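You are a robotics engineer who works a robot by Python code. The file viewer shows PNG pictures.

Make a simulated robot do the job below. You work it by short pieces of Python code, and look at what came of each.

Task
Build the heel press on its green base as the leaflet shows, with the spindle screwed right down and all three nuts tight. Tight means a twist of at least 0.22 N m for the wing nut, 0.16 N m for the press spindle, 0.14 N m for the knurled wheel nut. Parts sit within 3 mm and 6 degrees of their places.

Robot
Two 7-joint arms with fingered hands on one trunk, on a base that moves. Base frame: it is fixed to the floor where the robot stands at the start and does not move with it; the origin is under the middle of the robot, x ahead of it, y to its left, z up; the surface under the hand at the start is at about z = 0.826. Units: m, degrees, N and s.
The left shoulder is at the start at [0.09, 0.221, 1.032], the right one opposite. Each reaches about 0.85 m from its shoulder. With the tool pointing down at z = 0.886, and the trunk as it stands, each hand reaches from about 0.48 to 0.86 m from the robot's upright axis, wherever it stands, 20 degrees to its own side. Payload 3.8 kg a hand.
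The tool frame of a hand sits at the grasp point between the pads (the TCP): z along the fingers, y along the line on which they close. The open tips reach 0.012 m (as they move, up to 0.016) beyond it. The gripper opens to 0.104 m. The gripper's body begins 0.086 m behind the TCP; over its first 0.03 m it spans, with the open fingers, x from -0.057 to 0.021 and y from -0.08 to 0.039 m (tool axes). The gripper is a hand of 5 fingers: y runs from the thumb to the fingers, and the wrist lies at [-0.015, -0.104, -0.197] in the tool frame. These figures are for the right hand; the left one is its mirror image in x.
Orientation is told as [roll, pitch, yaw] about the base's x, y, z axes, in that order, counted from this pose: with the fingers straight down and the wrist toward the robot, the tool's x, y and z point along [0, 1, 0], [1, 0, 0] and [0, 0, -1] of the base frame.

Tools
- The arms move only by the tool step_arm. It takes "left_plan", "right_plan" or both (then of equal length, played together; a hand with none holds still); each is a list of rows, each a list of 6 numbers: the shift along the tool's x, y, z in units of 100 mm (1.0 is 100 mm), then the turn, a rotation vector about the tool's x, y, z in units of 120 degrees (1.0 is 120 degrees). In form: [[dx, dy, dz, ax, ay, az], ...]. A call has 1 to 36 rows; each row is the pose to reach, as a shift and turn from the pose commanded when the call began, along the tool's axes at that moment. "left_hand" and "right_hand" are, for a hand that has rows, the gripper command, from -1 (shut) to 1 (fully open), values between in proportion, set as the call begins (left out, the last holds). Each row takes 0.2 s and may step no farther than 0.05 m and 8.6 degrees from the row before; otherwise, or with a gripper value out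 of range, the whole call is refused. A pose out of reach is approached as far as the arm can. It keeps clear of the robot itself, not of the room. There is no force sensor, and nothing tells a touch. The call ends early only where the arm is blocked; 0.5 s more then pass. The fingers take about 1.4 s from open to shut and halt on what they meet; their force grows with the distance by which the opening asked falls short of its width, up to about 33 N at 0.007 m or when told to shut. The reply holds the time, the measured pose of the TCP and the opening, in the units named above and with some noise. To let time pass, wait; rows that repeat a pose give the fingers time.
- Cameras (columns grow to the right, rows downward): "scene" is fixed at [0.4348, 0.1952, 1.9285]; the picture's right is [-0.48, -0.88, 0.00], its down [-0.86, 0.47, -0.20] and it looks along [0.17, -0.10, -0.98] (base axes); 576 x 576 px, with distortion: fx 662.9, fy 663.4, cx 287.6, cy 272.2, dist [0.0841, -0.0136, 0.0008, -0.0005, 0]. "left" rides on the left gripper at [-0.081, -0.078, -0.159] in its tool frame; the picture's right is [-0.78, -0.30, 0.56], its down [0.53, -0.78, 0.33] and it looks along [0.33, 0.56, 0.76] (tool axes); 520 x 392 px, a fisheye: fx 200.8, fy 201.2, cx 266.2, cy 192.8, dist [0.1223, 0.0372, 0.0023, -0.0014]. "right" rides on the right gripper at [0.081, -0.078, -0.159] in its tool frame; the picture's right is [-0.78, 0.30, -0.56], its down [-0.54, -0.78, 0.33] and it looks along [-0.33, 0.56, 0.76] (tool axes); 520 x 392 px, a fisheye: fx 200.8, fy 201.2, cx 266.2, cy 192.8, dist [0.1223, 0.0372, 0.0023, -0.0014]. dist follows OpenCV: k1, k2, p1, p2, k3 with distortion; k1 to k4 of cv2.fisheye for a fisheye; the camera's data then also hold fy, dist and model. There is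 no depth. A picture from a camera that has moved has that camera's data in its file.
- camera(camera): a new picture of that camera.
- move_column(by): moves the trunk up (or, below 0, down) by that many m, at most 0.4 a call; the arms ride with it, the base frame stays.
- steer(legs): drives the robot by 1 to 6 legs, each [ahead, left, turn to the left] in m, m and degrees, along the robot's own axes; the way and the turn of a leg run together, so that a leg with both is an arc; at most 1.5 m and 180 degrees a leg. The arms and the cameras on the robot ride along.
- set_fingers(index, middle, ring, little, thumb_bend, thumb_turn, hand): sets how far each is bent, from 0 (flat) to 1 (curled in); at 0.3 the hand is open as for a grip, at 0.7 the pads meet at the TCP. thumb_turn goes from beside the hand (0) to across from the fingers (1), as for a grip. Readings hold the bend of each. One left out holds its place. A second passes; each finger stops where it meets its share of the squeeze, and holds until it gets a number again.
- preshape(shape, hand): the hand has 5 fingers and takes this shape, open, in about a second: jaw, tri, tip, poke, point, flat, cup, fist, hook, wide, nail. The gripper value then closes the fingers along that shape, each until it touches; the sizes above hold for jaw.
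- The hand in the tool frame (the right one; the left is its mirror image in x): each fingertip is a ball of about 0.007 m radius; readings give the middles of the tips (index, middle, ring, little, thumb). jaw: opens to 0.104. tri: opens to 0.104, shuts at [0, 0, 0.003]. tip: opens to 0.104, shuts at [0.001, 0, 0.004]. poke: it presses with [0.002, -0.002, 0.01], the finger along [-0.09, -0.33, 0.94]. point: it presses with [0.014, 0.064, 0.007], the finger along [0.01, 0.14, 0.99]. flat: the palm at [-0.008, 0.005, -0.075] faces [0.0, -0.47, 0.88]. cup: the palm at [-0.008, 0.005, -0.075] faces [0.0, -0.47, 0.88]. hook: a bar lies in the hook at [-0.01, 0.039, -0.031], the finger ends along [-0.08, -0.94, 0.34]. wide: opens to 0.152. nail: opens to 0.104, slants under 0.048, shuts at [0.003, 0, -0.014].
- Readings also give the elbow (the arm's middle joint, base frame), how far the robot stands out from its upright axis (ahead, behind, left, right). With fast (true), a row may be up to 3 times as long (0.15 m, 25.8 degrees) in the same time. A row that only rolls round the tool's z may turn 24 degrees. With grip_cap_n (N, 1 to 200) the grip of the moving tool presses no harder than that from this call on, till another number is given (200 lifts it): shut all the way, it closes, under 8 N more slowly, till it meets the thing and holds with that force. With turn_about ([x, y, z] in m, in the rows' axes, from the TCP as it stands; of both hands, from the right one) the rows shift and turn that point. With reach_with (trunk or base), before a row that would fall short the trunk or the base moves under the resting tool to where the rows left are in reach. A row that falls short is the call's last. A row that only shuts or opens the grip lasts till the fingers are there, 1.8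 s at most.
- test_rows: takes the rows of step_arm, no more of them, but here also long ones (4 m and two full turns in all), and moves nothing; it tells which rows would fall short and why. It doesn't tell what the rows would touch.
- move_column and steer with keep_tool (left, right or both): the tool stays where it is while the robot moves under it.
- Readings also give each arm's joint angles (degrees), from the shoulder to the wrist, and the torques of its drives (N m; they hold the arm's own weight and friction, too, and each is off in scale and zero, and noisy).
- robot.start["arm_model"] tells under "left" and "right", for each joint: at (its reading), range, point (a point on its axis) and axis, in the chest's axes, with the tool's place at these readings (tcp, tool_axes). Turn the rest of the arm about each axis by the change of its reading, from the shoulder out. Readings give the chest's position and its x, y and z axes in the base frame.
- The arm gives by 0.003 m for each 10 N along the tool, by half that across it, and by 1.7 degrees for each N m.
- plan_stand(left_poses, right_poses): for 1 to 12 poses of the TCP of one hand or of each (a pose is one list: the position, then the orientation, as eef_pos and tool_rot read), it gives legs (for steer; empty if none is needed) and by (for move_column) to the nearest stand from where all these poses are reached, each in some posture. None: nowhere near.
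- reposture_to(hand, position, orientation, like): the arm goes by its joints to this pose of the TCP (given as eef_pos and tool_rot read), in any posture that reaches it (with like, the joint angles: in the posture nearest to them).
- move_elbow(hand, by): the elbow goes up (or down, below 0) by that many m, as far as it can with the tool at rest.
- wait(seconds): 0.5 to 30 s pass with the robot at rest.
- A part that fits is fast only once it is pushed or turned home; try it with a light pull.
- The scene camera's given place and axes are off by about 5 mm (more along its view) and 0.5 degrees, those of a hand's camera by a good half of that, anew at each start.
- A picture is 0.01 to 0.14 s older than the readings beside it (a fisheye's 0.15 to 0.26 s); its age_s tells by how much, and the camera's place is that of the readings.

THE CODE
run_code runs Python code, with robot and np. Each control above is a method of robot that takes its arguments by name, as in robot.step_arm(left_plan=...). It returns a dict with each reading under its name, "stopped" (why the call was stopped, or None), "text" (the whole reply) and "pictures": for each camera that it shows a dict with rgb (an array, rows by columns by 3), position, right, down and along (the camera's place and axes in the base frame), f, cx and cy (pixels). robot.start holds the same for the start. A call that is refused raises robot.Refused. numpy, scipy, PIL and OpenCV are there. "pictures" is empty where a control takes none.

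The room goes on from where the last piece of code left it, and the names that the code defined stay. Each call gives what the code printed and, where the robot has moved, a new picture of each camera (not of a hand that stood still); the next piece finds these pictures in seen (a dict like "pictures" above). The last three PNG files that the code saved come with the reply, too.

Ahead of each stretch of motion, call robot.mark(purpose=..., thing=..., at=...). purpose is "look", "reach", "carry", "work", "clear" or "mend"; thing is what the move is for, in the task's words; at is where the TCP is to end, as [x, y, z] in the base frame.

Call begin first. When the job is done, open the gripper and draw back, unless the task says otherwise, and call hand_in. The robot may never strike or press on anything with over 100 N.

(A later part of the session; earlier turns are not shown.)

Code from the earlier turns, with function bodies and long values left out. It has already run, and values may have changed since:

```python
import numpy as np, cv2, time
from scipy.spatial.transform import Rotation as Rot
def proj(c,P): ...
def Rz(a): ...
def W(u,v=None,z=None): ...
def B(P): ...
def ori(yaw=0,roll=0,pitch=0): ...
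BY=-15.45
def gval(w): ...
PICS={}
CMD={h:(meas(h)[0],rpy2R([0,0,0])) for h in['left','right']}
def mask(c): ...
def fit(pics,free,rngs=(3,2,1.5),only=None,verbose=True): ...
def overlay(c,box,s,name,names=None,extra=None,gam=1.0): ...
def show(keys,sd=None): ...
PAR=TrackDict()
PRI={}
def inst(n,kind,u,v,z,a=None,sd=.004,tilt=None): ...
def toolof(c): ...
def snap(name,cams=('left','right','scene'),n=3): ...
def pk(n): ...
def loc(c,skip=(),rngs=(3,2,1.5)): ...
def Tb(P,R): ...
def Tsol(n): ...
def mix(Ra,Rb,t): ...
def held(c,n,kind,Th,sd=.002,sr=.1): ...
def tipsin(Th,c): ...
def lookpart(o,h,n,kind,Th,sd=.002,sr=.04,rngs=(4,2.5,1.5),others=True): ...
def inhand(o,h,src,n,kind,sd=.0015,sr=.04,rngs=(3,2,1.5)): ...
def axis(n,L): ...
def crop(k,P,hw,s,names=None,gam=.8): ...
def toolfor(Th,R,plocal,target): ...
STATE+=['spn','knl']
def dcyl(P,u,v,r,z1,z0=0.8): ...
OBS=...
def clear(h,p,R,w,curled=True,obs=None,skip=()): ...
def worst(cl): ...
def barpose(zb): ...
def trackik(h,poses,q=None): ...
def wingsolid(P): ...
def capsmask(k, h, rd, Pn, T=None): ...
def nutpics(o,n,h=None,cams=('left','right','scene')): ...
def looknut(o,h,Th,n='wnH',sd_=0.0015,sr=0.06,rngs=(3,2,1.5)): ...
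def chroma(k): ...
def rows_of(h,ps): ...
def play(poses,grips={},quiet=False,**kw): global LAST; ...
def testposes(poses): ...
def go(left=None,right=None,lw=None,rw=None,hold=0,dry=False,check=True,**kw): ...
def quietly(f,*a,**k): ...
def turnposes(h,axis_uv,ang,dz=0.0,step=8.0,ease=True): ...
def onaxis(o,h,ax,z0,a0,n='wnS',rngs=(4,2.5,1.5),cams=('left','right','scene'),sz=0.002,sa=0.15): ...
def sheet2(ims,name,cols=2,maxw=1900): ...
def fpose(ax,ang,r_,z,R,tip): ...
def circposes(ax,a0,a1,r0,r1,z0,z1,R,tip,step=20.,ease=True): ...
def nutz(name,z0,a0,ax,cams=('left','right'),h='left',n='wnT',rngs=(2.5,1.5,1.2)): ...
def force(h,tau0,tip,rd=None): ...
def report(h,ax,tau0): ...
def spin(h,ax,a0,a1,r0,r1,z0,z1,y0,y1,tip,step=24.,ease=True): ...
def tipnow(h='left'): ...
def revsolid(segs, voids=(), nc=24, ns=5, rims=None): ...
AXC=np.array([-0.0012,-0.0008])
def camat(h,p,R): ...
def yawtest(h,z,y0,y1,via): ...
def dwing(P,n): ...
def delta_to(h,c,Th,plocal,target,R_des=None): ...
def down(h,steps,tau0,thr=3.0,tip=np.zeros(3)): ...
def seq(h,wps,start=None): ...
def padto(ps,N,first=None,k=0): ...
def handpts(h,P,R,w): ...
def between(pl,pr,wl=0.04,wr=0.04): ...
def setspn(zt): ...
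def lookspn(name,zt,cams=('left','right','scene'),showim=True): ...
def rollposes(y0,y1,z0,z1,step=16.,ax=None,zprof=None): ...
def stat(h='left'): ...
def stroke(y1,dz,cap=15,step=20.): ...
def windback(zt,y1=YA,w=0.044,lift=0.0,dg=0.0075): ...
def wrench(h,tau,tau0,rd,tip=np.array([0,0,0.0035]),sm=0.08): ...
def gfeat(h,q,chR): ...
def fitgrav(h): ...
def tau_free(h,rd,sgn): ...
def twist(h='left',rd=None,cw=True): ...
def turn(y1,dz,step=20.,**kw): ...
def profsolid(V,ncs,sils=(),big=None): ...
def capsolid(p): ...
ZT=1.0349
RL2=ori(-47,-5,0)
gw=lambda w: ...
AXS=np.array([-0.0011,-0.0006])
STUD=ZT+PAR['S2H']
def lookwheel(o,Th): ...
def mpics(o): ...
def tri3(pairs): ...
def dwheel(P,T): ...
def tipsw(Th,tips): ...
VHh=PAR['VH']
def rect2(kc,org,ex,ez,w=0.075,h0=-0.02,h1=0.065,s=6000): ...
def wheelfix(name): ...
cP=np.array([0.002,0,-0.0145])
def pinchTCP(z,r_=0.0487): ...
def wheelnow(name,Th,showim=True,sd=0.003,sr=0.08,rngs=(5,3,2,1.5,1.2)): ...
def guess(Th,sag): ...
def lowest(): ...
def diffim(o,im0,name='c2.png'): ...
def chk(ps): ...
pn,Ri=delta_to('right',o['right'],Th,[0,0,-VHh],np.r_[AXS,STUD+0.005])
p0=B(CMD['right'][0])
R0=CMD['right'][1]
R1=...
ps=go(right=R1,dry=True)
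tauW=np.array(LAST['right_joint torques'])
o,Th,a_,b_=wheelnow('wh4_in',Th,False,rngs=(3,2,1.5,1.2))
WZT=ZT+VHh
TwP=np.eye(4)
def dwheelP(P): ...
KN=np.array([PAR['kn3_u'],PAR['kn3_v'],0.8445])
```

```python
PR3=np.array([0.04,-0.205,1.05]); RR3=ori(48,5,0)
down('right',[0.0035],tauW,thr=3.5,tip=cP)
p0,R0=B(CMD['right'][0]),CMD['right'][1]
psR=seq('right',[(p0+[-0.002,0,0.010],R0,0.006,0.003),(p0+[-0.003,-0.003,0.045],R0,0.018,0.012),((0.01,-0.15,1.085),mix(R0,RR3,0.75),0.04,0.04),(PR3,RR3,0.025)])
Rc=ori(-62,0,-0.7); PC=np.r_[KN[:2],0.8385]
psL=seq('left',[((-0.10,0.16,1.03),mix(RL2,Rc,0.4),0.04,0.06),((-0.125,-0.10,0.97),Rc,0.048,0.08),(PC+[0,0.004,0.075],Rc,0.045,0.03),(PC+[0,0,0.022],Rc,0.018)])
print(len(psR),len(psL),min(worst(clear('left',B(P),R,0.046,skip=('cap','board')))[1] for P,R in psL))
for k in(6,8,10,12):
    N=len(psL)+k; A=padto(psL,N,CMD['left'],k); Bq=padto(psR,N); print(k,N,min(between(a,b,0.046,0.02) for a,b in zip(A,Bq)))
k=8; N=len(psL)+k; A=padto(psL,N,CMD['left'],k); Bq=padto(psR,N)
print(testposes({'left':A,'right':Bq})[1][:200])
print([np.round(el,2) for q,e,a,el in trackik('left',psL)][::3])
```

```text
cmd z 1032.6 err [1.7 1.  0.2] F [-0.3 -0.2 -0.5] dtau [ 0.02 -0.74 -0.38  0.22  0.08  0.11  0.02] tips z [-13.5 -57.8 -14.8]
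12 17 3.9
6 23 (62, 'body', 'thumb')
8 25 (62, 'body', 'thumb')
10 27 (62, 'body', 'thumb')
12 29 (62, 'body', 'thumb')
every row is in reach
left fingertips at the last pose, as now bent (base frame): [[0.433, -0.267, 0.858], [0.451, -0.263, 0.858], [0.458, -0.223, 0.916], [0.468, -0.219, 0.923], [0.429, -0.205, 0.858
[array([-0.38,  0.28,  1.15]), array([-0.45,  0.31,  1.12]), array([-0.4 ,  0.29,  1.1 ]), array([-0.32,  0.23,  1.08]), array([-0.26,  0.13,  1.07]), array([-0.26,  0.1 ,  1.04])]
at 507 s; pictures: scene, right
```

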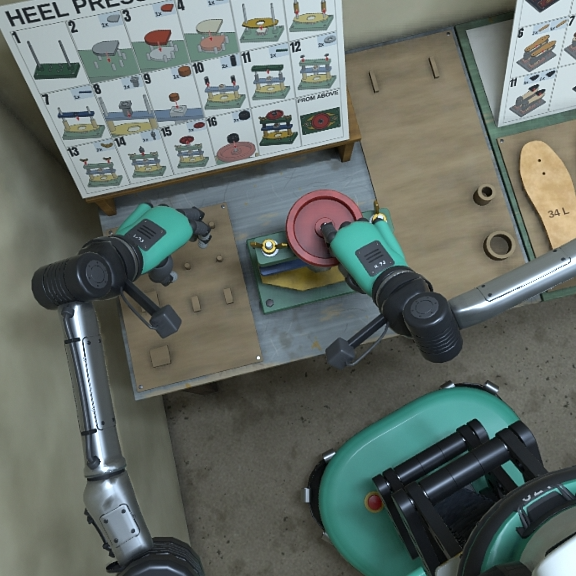

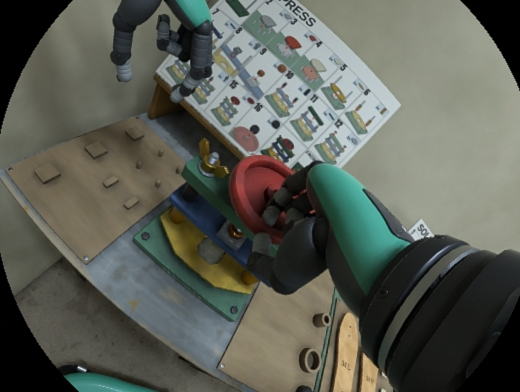

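```python
psL=seq('left',[((-0.13,0.17,1.03),mix(RL2,Rc,0.4),0.04,0.06),((-0.165,-0.10,0.98),Rc,0.048,0.08),(PC+[-0.004,0.004,0.075],Rc,0.045,0.03),(PC+[0,0,0.022],Rc,0.018)])
print([worst(clear('left',B(P),R,0.046,skip=('cap','board'))) for P,R in psL])
down('right',[0.002],tauW,thr=3.5,tip=cP)
robot.mark(purpose="clear", thing="red wheel", at=list(W(PR3)))
p0,R0=B(CMD['right'][0]),CMD['right'][1]
psR=seq('right',[(p0+[-0.002,0,0.010],R0,0.006,0.003),(p0+[-0.003,-0.003,0.045],R0,0.018,0.012),((0.01,-0.15,1.085),mix(R0,RR3,0.75),0.04,0.04),(PR3,RR3,0.025)])
play({'right':[CMD['right']]},{'right':gval(0.017)},quiet=True); stat('right')
play({'right':psR+[psR[-1]]*2})
inst('whP2','wheel3',AXS[0],AXS[1],WZT,sd=0.002,tilt=0.05)
STATE[:]=[x for x in STATE if x!='whP2']+['whP2']
o=snap('wh_on'); quietly(loc,o['right'],skip=('whP2',)); quietly(loc,o['left'],skip=('whP2',))
sd,M=fit(mpics(o),pk('whP2'),(3,2,1.5,1.2),only=['whP2']); a_,b_=axis('whP2',VHh)
sheet2([crop(o['right'],a_,56,8,names=['whP2','spP']),crop(o['left'],a_,56,8,names=['whP2','spP']),crop(o['scene'],a_,52,8,names=['whP2'])],'c1.png')
```

```text
[('wnL', 47.4, 'fing'), ('wnL', 50.9, 'fing'), ('green', 66.2, 'fing'), ('green', 74.0, 'fing'), ('whl', 67.6, 'fing'), ('whl', 51.6, 'fing'), ('whl', 39.7, 'curl'), ('whl', 43.5, 'curl'), ('whl', 64.8, 'curl'), ('wnR', 74.8, 'curl'), ('green', 86.1, 'curl'), ('green', 104.3, 'curl'), ('ram', 89.0, 'fing'), ('ram', 68.8, 'fing'), ('ram', 55.7, 'fing'), ('ram', 42.7, 'fing'), ('ram', 29.9, 'fing'), ('ram', 23.1, 'fing')]
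cmd z 1030.6 err [-0.5 -0.6 -0.7] F [-0.3 -0.4 -2.6] dtau [-1.21 -1.08 -1.02  0.06  0.4   0.11 -0.07] tips z [-13.5 -57.8 -14.8]
t 508.5 err [-0.5 -0.2 -1. ] z 1029.6 yaw 14.6 w 0.0178 tau [15.26, 2.0, 6.25, -2.66, -0.86, 0.22, -0.06] tips [[3.1, 13.7, -15.0], [-8.8, -3.7, -57.8], [3.1, -15.9, -15.8]]
t 511.5 stopped None
right [ 0.0425 -0.2037  1.05  ] [ 4.7  -0.2  48.05] w 0.0164 q [ 115.   59.  -94.  105.  -85.   61. -163.] el [-0.18 -0.58  1.19]
  err mm [2.5 1.3 0. ] deg [-0.05 -0.36  0.05]
wh_on left 177 med|r| 0.20 [-0.04 -0.45  0.41  0.3   0.65  0.28]
wh_on right 168 med|r| 0.34 [ 0.43  0.15 -0.8  -0.58 -1.05  0.78]
wh_on scene 206 med|r| 0.19 [0 0 0 0 0 0]
top [  -1.34   -0.83 1049.03] bottom [  -1.27   -0.83 1035.  ] tilt(u,v of top) [-0.29 -0.01]
at 512 s; pictures: scene, right, c1.png
```

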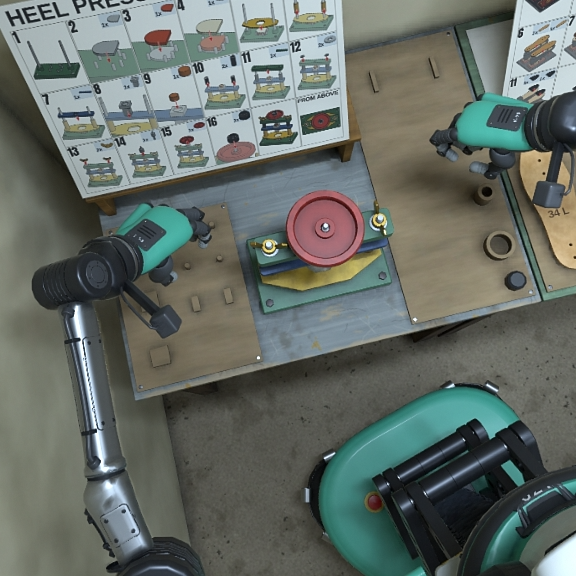

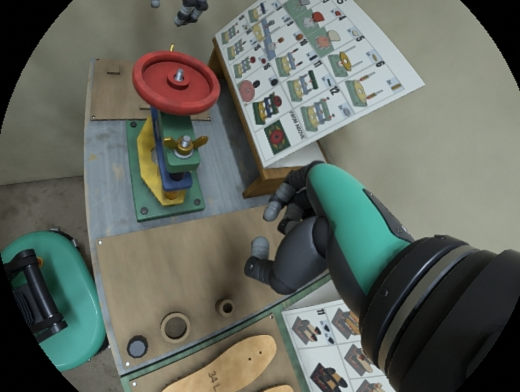

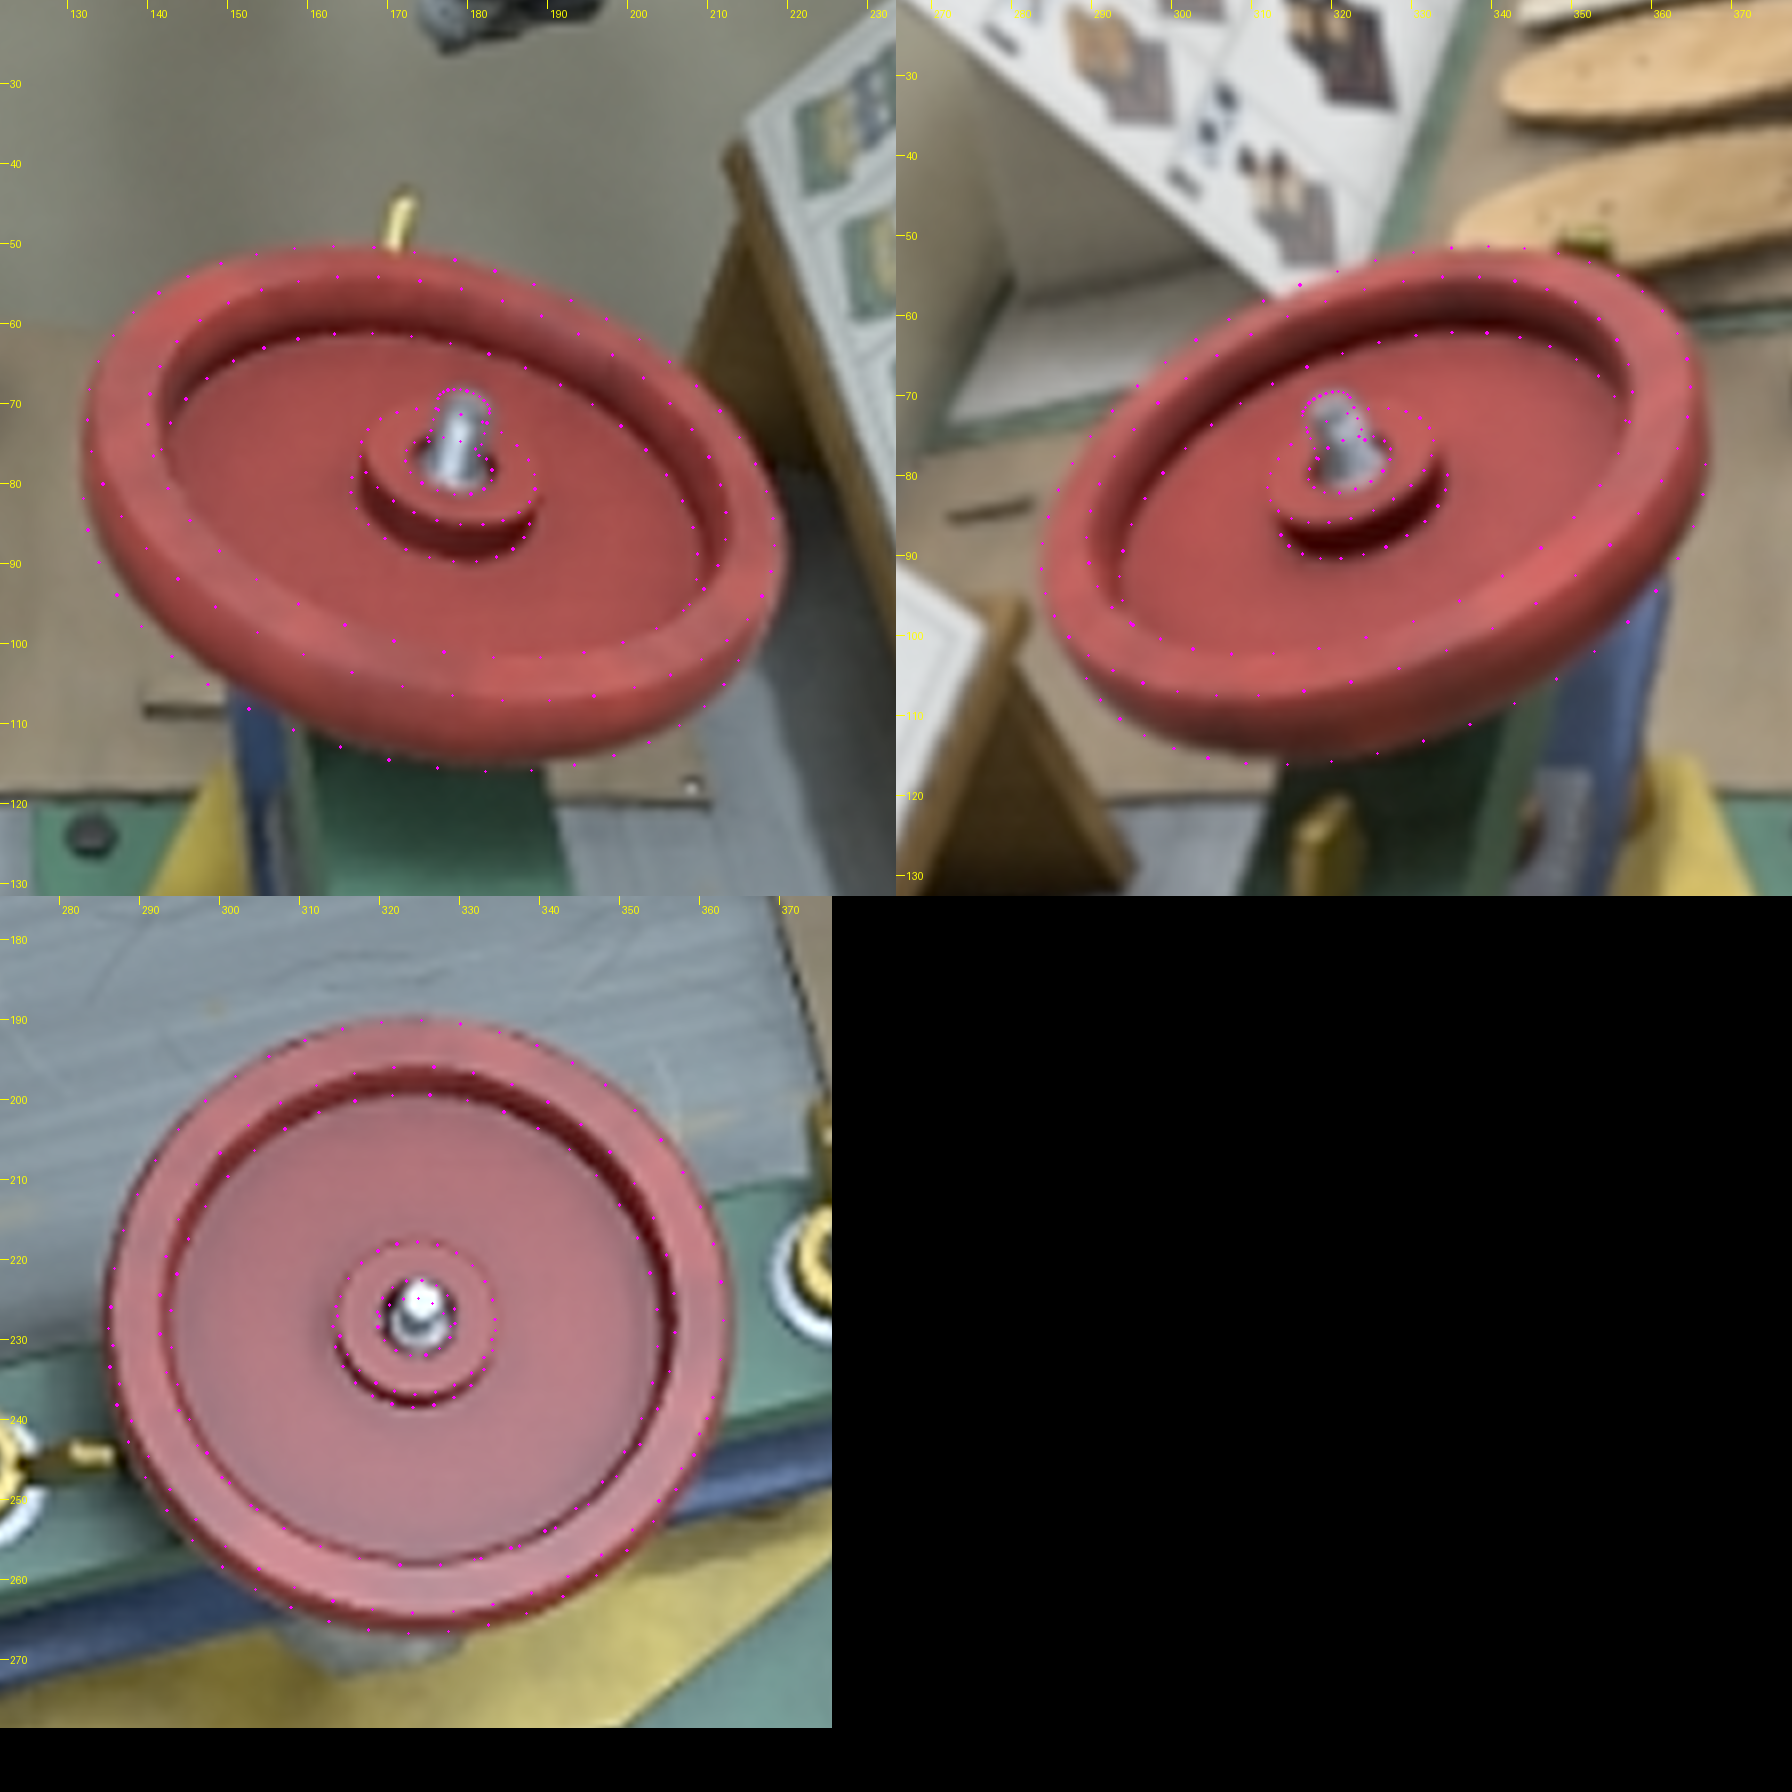

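```python
for k in pk('whP2'): PRI[k]=(PAR[k],0.0003 if k[-1] in 'uvz' else 0.003)
kp=[o['right'],o['scene'],PICS['wh4_l2','right'],PICS['wh4_d','right']]
for k in kp: k['sol']=[x for x in k['sol'] if x!='kn3']+['kn3']
PRI['kn3_z']=(0.8444,0.0004)
fr=pk('kn3')+['KR','KT','KC','KH']
for k in('KR','KT','KC','KH'): PRI[k]=(PAR[k],0.001)
sd,M=fit(kp,fr,(2,1.5,1.2),only=['kn3']); show(fr,sd)
KN=np.array([PAR['kn3_u'],PAR['kn3_v'],PAR['kn3_z']]); PC=np.r_[KN[:2],0.8385]
ims=[crop(k,KN-[0,0,0.008],22,14,names=['kn3']) for k in kp[:3]]
psL=seq('left',[((-0.13,0.17,1.03),mix(RL2,Rc,0.4),0.04,0.06),((-0.165,-0.10,0.98),Rc,0.048,0.08),(PC+[-0.004,0.004,0.075],Rc,0.045,0.03),(PC+[0,0,0.018],Rc,0.018)])
ok,t=testposes({'left':psL}); print(t[:60]); assert ok
robot.mark(purpose="reach", thing="knurled wheel nut", at=list(W(PC)))
play({'left':psL+[psL[-1]]*2},{'left':gval(0.046)})
o=snap('kn_h'); loc(o['left'],skip=('kn3',)); quietly(loc,o['right'],skip=('kn3',))
for k in pk('kn3'): PRI[k]=(PAR[k],0.001 if k[-1] in 'uv' else 0.0004 if k[-1]=='z' else 0.1)
sd,M=fit([o['left'],o['right']],pk('kn3'),(3,2,1.5),only=['kn3']); show(pk('kn3'),sd)
Tk=np.linalg.inv(Tb(*toolof(o['left'])))@Tsol('kn3'); print(np.round(Tk[:3,3]*1000,1)); tipsin(Tk,o['left'])
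sheet2(ims+[crop(o['left'],KN,44,7,names=['kn3'])],'c1.png',cols=3)
```

```text
wh_on right 40 med|r| 0.09 [ 0.43  0.15 -0.8  -0.58 -1.05  0.78]
wh_on scene 46 med|r| 0.16 [0 0 0 0 0 0]
wh4_l2 right 37 med|r| 0.36 [ 0.38  0.46 -1.16 -0.76 -0.54 -1.34]
wh4_d right 39 med|r| 0.15 [ 0.27  0.42 -0.7  -0.08 -0.06 -1.4 ]
kn3_u -109.21±0.06; kn3_v -308.99±0.11; kn3_z 845.15±0.15; kn3_a -14.95±1.54; KR 15.88±0.08; KT 11.77±0.09; KC 4.14±0.32; KH 19.58±0.23
every row is in reach
left fingertips at the last pose, as n
t 515.7 stopped None
left [-0.1089 -0.3092  0.8577] [  0.3   -0.8  -61.95] w 0.0457 q [ 102.    2. -108.   97.   74.  -36.   27.] el [-0.24  0.09  1.16]
  err mm [ 0.3 -0.3  1.2] deg [ 0.05 -0.31  0.05]
kn_h left 21 med|r| 0.22 [-0.45  0.08 -0.4  -0.38 -0.49  0.4 ]
kn_h left tool [-108.3 -308.4  857.5] [  0.38  -0.71 -61.89] | read [-108.9 -309.2  857.7] | cmd [-109.2 -309.   856.5] [  0.   -0.7 -62. ]
kn_h left 32 med|r| 0.29 [-0.45  0.08 -0.4  -0.38 -0.49  0.4 ]
kn_h right 1 med|r| 0.00 [ 0.28 -0.72  0.06  2.59  1.94 -0.23]
kn3_u -109.06±0.25; kn3_v -308.63±0.18; kn3_z 845.13±0.38; kn3_a -16.08±2.83
[-0.8 -0.3 12.4]
tips in part [array([ 15.8, -27.1,   9. ]), array([ 28.1, -13.9,   8.5]), array([-21. ,  22.8,   8.9])]
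at 516 s; pictures: scene, left, c1.png
```

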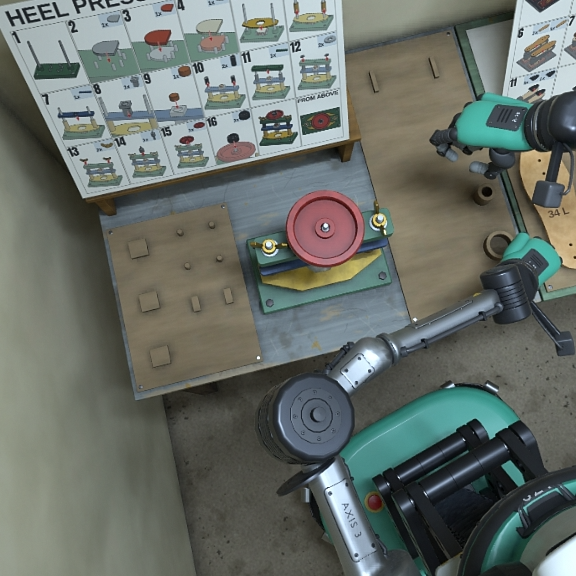

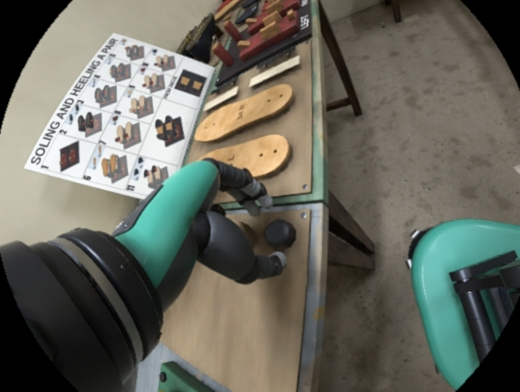

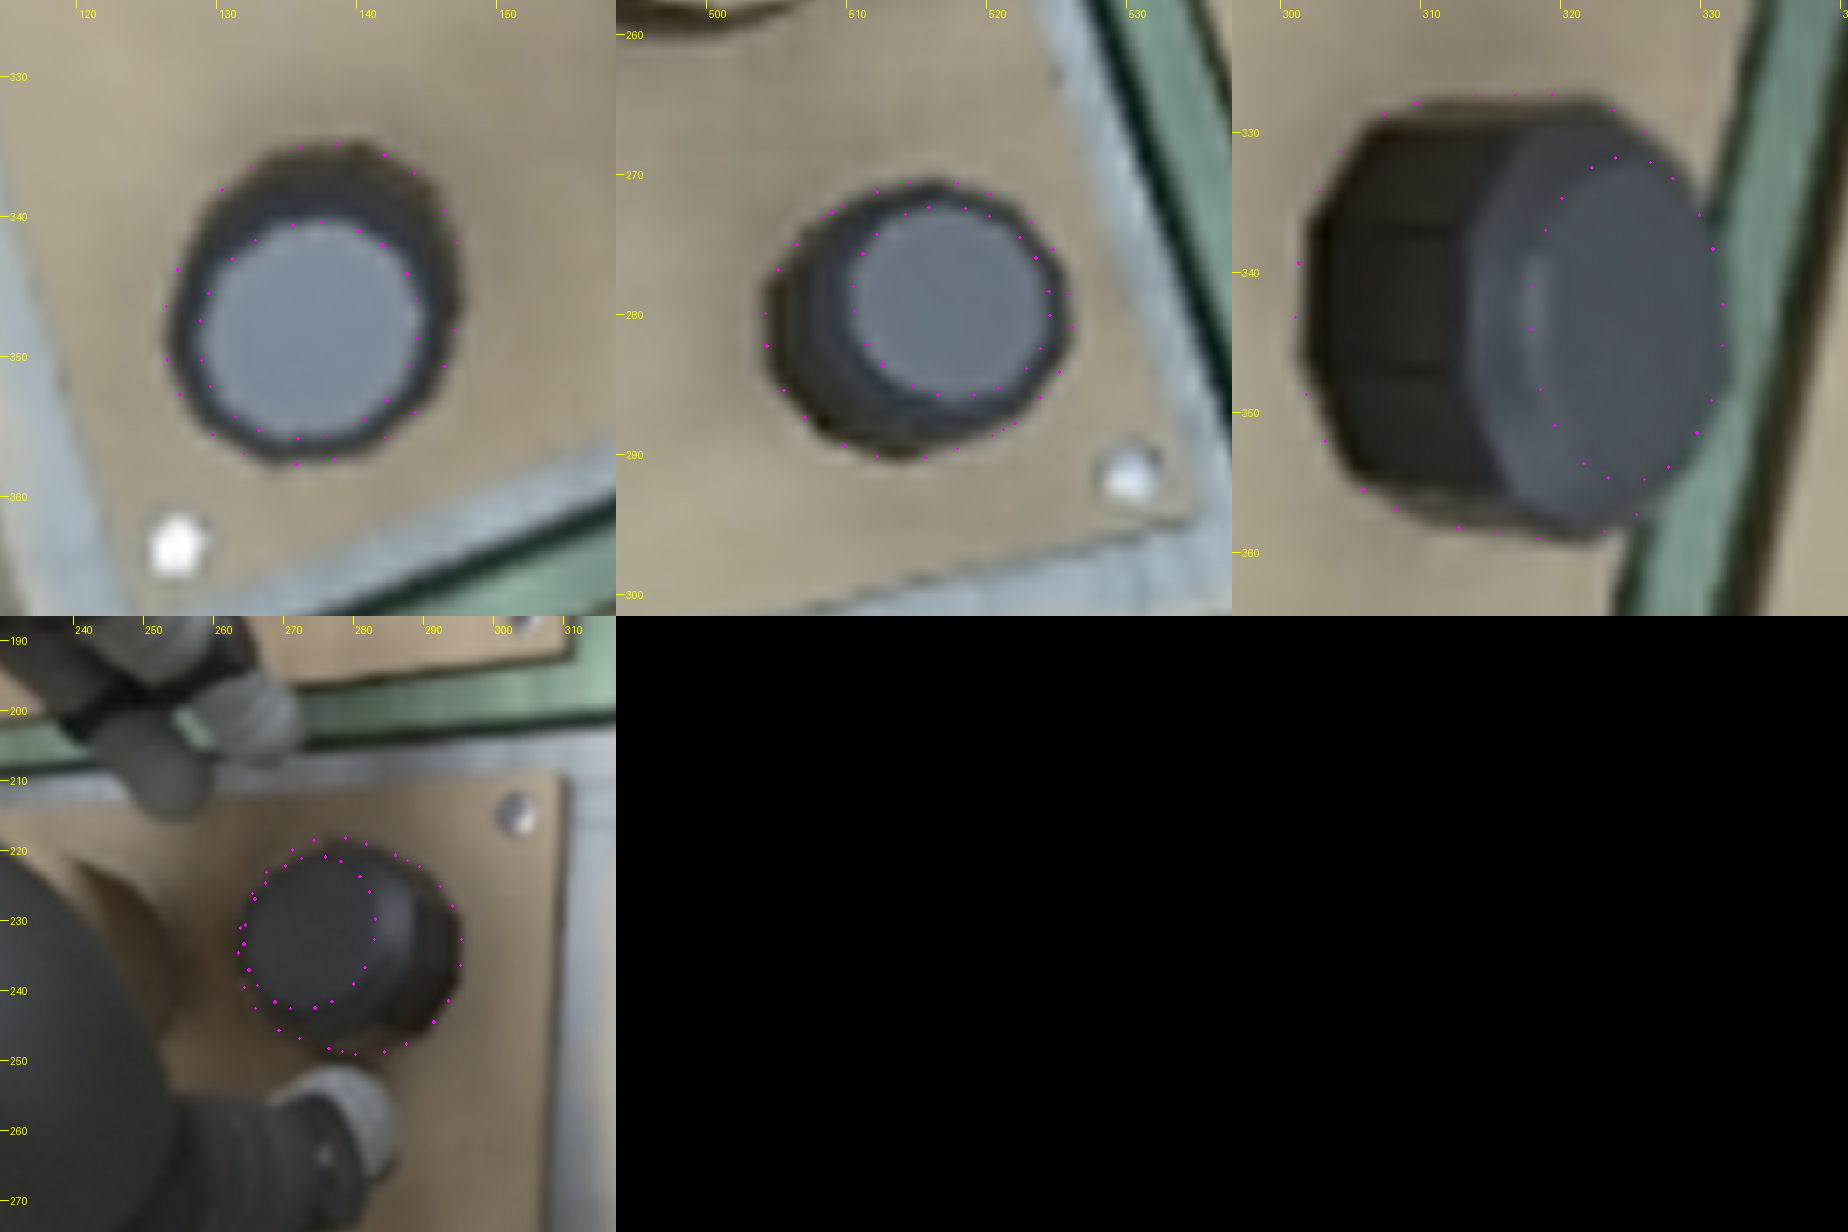

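```python
Rcb=Rz(-BY)@Rc; pg=B(CMD['left'][0])+Rcb@np.array([-0.0006,0,0]); pg[2]=0.8385
go(left=[(pg,Rc,0.006)],quiet=True); stat()
play({'left':[CMD['left']]*3},{'left':-1},quiet=True,grip_cap_n=10); stat()
o=snap('kn_g',('left',))
Th=inhand(o,'left','kn3','knH','cap2',sr=0.03); KHh=PAR['KH']; a_,b_=axis('knH',KHh); tipsin(Th,o['left']); print(np.round(Th[:3,3]*1000,1))
STATE[:]=[x for x in STATE if x!='kn3']; OBS.pop('cap',None)
sheet2([crop(o['left'],KN,40,11,names=['knH'])],'c1.png')
# plan the carry
Y0=110.; Rk=ori(Y0,0,0); ph=toolfor(Th,Rk,[0,0,-KHh],np.r_[AXS,STUD+0.006]); print(ph)
p0=B(CMD['left'][0])
L1=[(p0+[0,0,0.012],Rc,0.006,0.004),(p0+[-0.005,0.012,0.07],ori(-55,0,-0.5),0.02,0.03),((-0.125,-0.13,1.02),ori(-20,0,0),0.036,0.06),((-0.075,-0.02,1.11),ori(40,0,0),0.036,0.04),(ph+[-0.004,0,0.022],ori(92,0,0),0.03,0.01),(ph,Rk,0.008)]
psL=seq('left',L1); print(len(psL),testposes({'left':psL})[1][:200])
print([worst(clear('left',B(P),R,0.03,skip=('board',))) for P,R in psL]); print(min(between(a,CMD['right'],0.03,0.02) for a in psL))
print([np.round(q).astype(int).tolist() for q,e,a,el in trackik('left',psL)][::3])
```

```text
t 516.8 err [ 0.1 -0.2  2.1] z 840.6 yaw -61.9 w 0.0457 tau [11.4, -0.57, 8.09, -0.09, -0.3, 0.66, -0.02] tips [[-8.3, 30.2, 3.7], [9.7, 29.3, 4.3], [0.0, -31.2, 3.1]]
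t 518.5 err [0.  0.  2.2] z 840.7 yaw -61.9 w 0.0211 tau [11.19, -0.77, 8.16, -0.23, -0.23, 0.66, -0.05] tips [[-9.2, 14.5, 4.7], [8.2, 16.3, 2.6], [0.9, -21.0, 2.4]]
kn_g left tool [-110.2 -309.4  839.3] [  0.24  -0.72 -61.87] | read [-109.7 -309.3  840.7] | cmd [-109.7 -309.3  838.5] [  0.   -0.7 -62. ]
kn_g left 18 med|r| 0.47 [ 0.28 -0.01  0.19  0.21  0.34 -0.23]
knH_u -108.57±0.76; knH_v -307.77±0.47; knH_z 845.23±1.22; knH_tx 0.72±1.52; knH_ty -1.35±1.36; knH_a -0.63±1.64
top [-108.57 -307.77  845.23] bottom [-108.1  -307.53  825.65] tilt(u,v of top) [-1.35 -0.72]
tips in part [array([  2.5, -19. , -10.2]), array([16.1, -8. , -8.5]), array([-15.4,  13.3,  -8.6])]
[ 2.2 -0.6 -5.9]
[0.0011 0.0011 1.0772]
29 every row is in reach
left fingertips at the last pose, as now bent (base frame): [[0.631, 0.049, 1.074], [0.614, 0.051, 1.075], [0.599, 0.026, 1.138], [0.588, 0.024, 1.144], [0.624, 0.014, 1.075]]
[('ram', 21.6, 'fing'), ('ram', 21.6, 'fing'), ('ram', 23.4, 'fing'), ('ram', 34.3, 'fing'), ('ram', 48.5, 'fing'), ('ram', 65.6, 'fing'), ('ram', 88.9, 'fing'), ('green', 102.5, 'curl'), ('green', 79.4, 'curl'), ('wnR', 65.0, 'curl'), ('wnR', 59.0, 'curl'), ('wnR', 57.5, 'fing'), ('wnR', 51.0, 'fing'), ('whl', 50.4, 'fing'), ('whl', 40.4, 'fing'), ('whl', 33.8, 'fing'), ('whl', 34.1, 'fing'), ('whl', 38.0, 'fing'), ('whl', 43.0, 'fing'), ('whl', 45.0, 'fing'), ('spn', 43.0, 'fing'), ('spn', 39.6, 'fing'), ('spn', 36.6, 'fing'), ('spn', 35.1, 'fing'), ('spn', 34.8, 'fing'), ('spn', 29.4, 'thumb'), ('spn', 22.9, 'thumb'), ('spn', 17.6, 'thumb'), ('spn', 15.6, 'thumb')]
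(38, 'cam', 'cam')
[[84, 5, -95, 96, 64, -49, 19], [77, 7, -83, 100, 58, -62, 20], [85, 15, -82, 112, 59, -68, 37], [99, 29, -82, 123, 65, -74, 55], [112, 35, -86, 124, 71, -80, 71], [124, 33, -92, 119, 78, -89, 88], [132, 28, -99, 108, 84, -96, 101], [135, 18, -107, 93, 92, -101, 115], [133, 6, -114, 72, 100, -108, 125], [128, -2, -118, 56, 107, -114, 136]]
at 519 s; pictures: scene, left, c1.png
```

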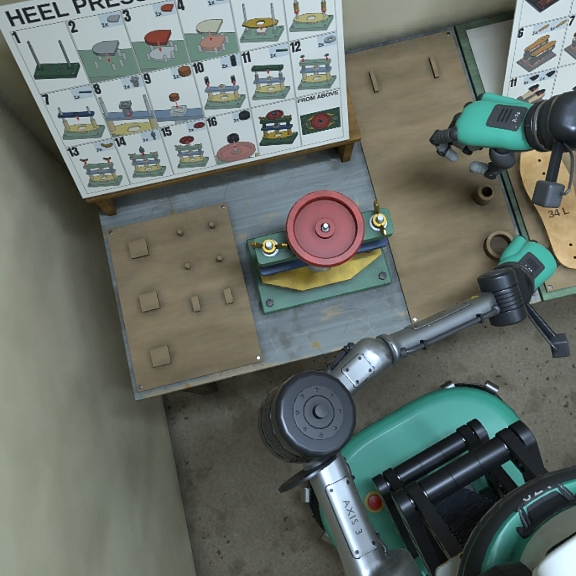

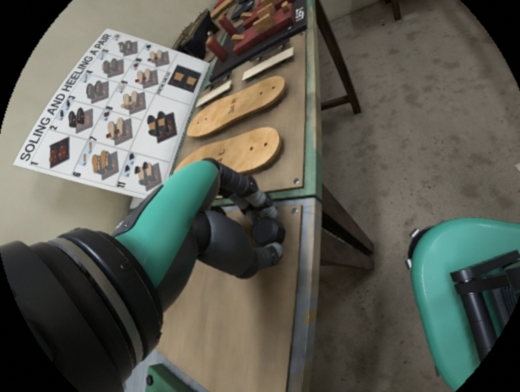

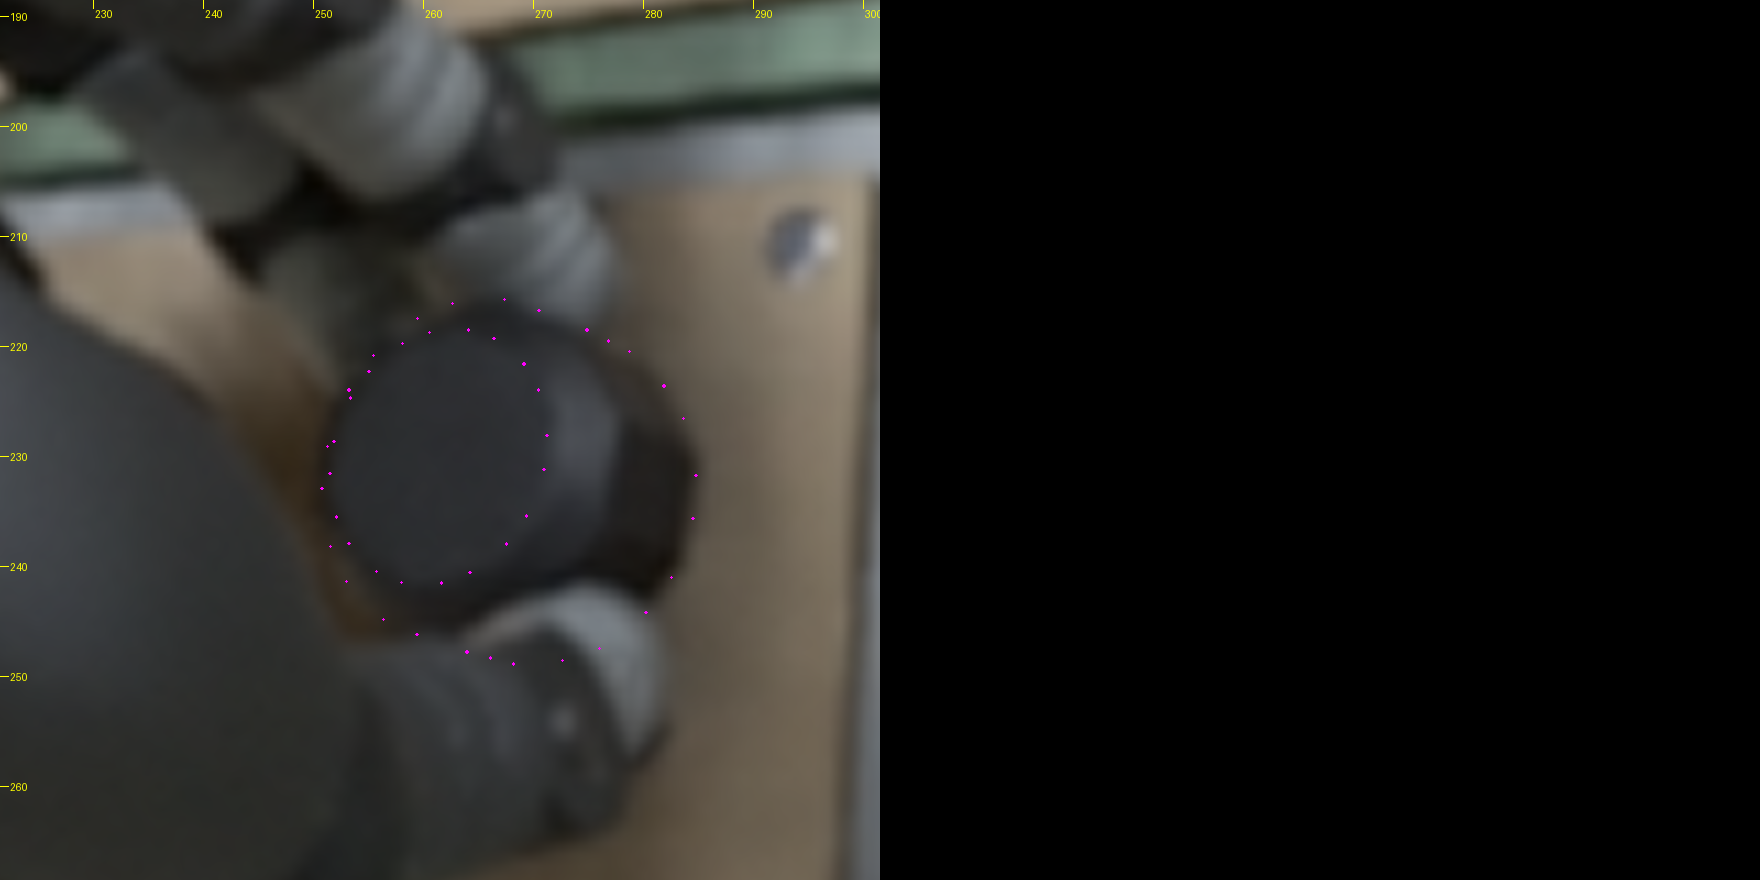

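```python
robot.mark(purpose="carry", thing="knurled wheel nut", at=list(W(np.r_[AXS,1.066])))
p0=B(CMD['left'][0]); im_g=o['left']['rgb'].astype(float)
go(left=[(p0+[0.002,0.002,0.017],Rc,0.006)],hold=1,quiet=True); stat()
o=snap('kn_l',('left',)); quietly(loc,o['left'])
Th=lookpart(o,'left','knH','cap2',Th,sd=0.001,sr=0.03); tipsin(Th,o['left']); print(np.round(Th[:3,3]*1000,1))
sheet2([overlay(o['left'],(222,188,302,268),11,None,['knH'])],'c1.png')
Th[:3,3]=[0.0012,-0.0012,-0.0055]; Th[:3,:3]=Rot.from_rotvec([np.pi,0,0]).as_matrix()@Rz(np.degrees(np.arctan2(*(Rot.from_rotvec([np.pi,0,0]).as_matrix().T@Th[:3,:3])[[1,0],0])))
ph=toolfor(Th,Rk,[0,0,-KHh],np.r_[AXS,STUD+0.006]); p0=B(CMD['left'][0])
L1=[(p0+[0.002,0.02,0.06],ori(-58,0,-0.5),0.02,0.03),((-0.115,-0.12,1.01),ori(-35,0,0),0.036,0.06),((-0.07,0.005,1.11),ori(15,0,0),0.036,0.04),(ph+[-0.004,0.004,0.024],ori(85,0,0),0.03,0.01),(ph,Rk,0.008)]
psL=seq('left',L1); print(len(psL),testposes({'left':psL})[1][:30])
print(min(worst(clear('left',B(P),R,0.03,skip=('board','ram')))[1] for P,R in psL[:-5]),min(between(a,CMD['right'],0.03,0.02) for a in psL))
```

```text
t 519.7 err [ 1.9 -0.6  1.7] z 857.2 yaw -61.9 w 0.0209 tau [11.86, -0.74, 8.25, -0.25, -0.2, 0.58, -0.03] tips [[-9.2, 14.5, 4.7], [8.4, 16.8, 2.3], [0.1, -21.0, 3.2]]
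kn_l left tool [-107.9 -307.6  856.4] [  0.21  -0.83 -61.94] | read [-105.9 -307.9  857.2] | cmd [-107.7 -307.3  855.5] [  0.   -0.7 -62. ]
kn_l left 17 med|r| 0.25 [ 0.59  0.42 -0.11 -0.37  0.48 -0.71]
knH_u -106.30±0.55; knH_v -305.90±0.37; knH_z 862.31±0.83; knH_tx 0.63±1.42; knH_ty -0.77±1.42; knH_a -0.43±1.63
tips in part [array([  2.6, -19.2,  -9.9]), array([16.7, -8.2, -8.2]), array([-16.1,  12.4,  -9.3])]
[ 2.2 -0.7 -5.9]
28 every row is in reach
left fin
20.9 (55, 'body', 'thumb')
at 520 s; pictures: scene, left, c1.png
```

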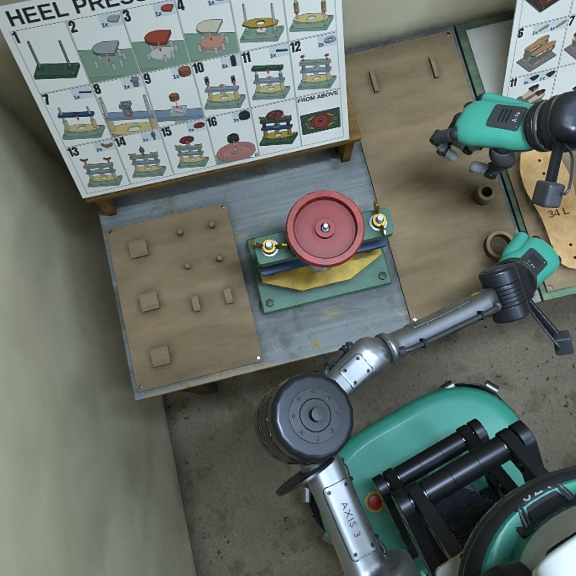

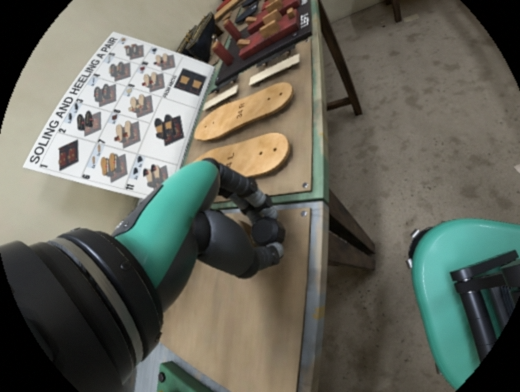

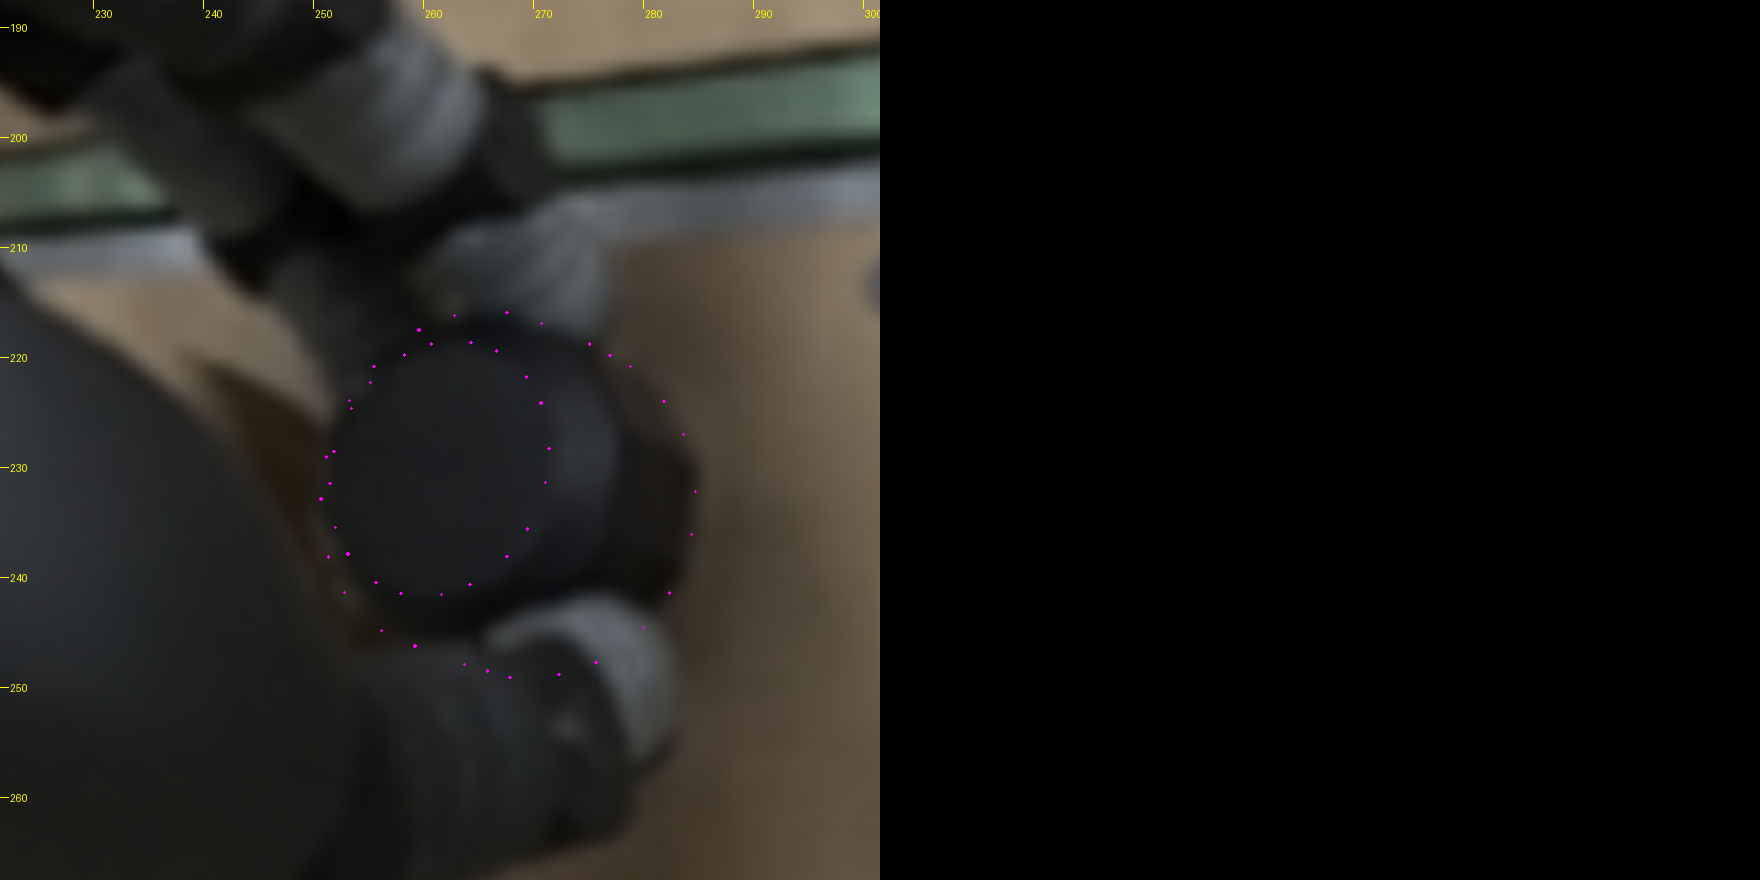

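```python
play({'left':psL+[psL[-1]]*2}); stat()
def lookcap(name,Th,showim=True,sr=0.03):
    o=snap(name); c=o['left']; held(c,'knH','cap2',Th)
    for k in o.values(): k['sol']=[x for x in k['sol'] if x!='knH']+['knH']
    quietly(loc,o['left'],skip=('knH',)); quietly(loc,o['right'],skip=('knH',))
    o['scene']['mask']=mask(o['scene'])
    Th=lookpart(o,'left','knH','cap2',Th,sd=0.0015,sr=sr,rngs=(3,2,1.5,1.2)); a_,b_=axis('knH',KHh); print('in tool',np.round(Th[:3,3]*1000,1))
    if showim: sheet2([crop(o['left'],a_-[0,0,0.012],30,15,names=['knH','spP','whP2']),crop(o['right'],a_-[0,0,0.012],25,18,names=['knH','spP','whP2']),crop(o['left'],a_-[0,0,0.012],30,15,names=[]),crop(o['right'],a_-[0,0,0.012],25,18,names=[])],'c1.png')
    return o,Th,a_,b_
o,Th,a_,b_=lookcap('kn_t',Th)
```

```text
t 526.5 stopped None
left [-0.0003  0.0016  1.0782] [ -0.3    0.1  109.75] w 0.0208 q [ 128.   -2. -118.   56.  107. -115.  139.] el [-0.26  0.06  1.28]
  err mm [0.1 0.7 0.6] deg [ 0.01 -0.32 -0.25]
t 526.5 err [0.1 0.7 0.6] z 1078.2 yaw 109.8 w 0.0208 tau [13.76, 2.16, 3.96, -3.93, -0.52, -0.45, -0.04] tips [[-9.2, 14.5, 4.7], [7.4, 16.9, 4.1], [1.0, -21.4, 2.2]]
kn_t left tool [  -0.5    1.  1078. ] [ -0.13  -0.12 109.89] | read [  -0.3    1.6 1078.2] | cmd [  -0.4    0.9 1077.6] [  0.   0. 110.]
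kn_t left 10 med|r| 0.34 [-0.98  0.55 -0.19  0.   -1.78 -0.55]
kn_t right 32 med|r| 0.18 [-0.36 -0.38  0.65  1.46  0.85 -0.6 ]
kn_t scene 1 med|r| 0.00 [0 0 0 0 0 0]
knH_u -2.33±0.26; knH_v -1.05±0.28; knH_z 1085.54±0.21; knH_tx -0.82±0.86; knH_ty 1.36±1.14; knH_a -0.38±1.49
top [  -2.33   -1.05 1085.54] bottom [  -2.77   -1.27 1065.96] tilt(u,v of top) [1.28 0.66]
in tool [ 2.4 -1.3 -7.5]
at 527 s; pictures: scene, left, c1.png
```

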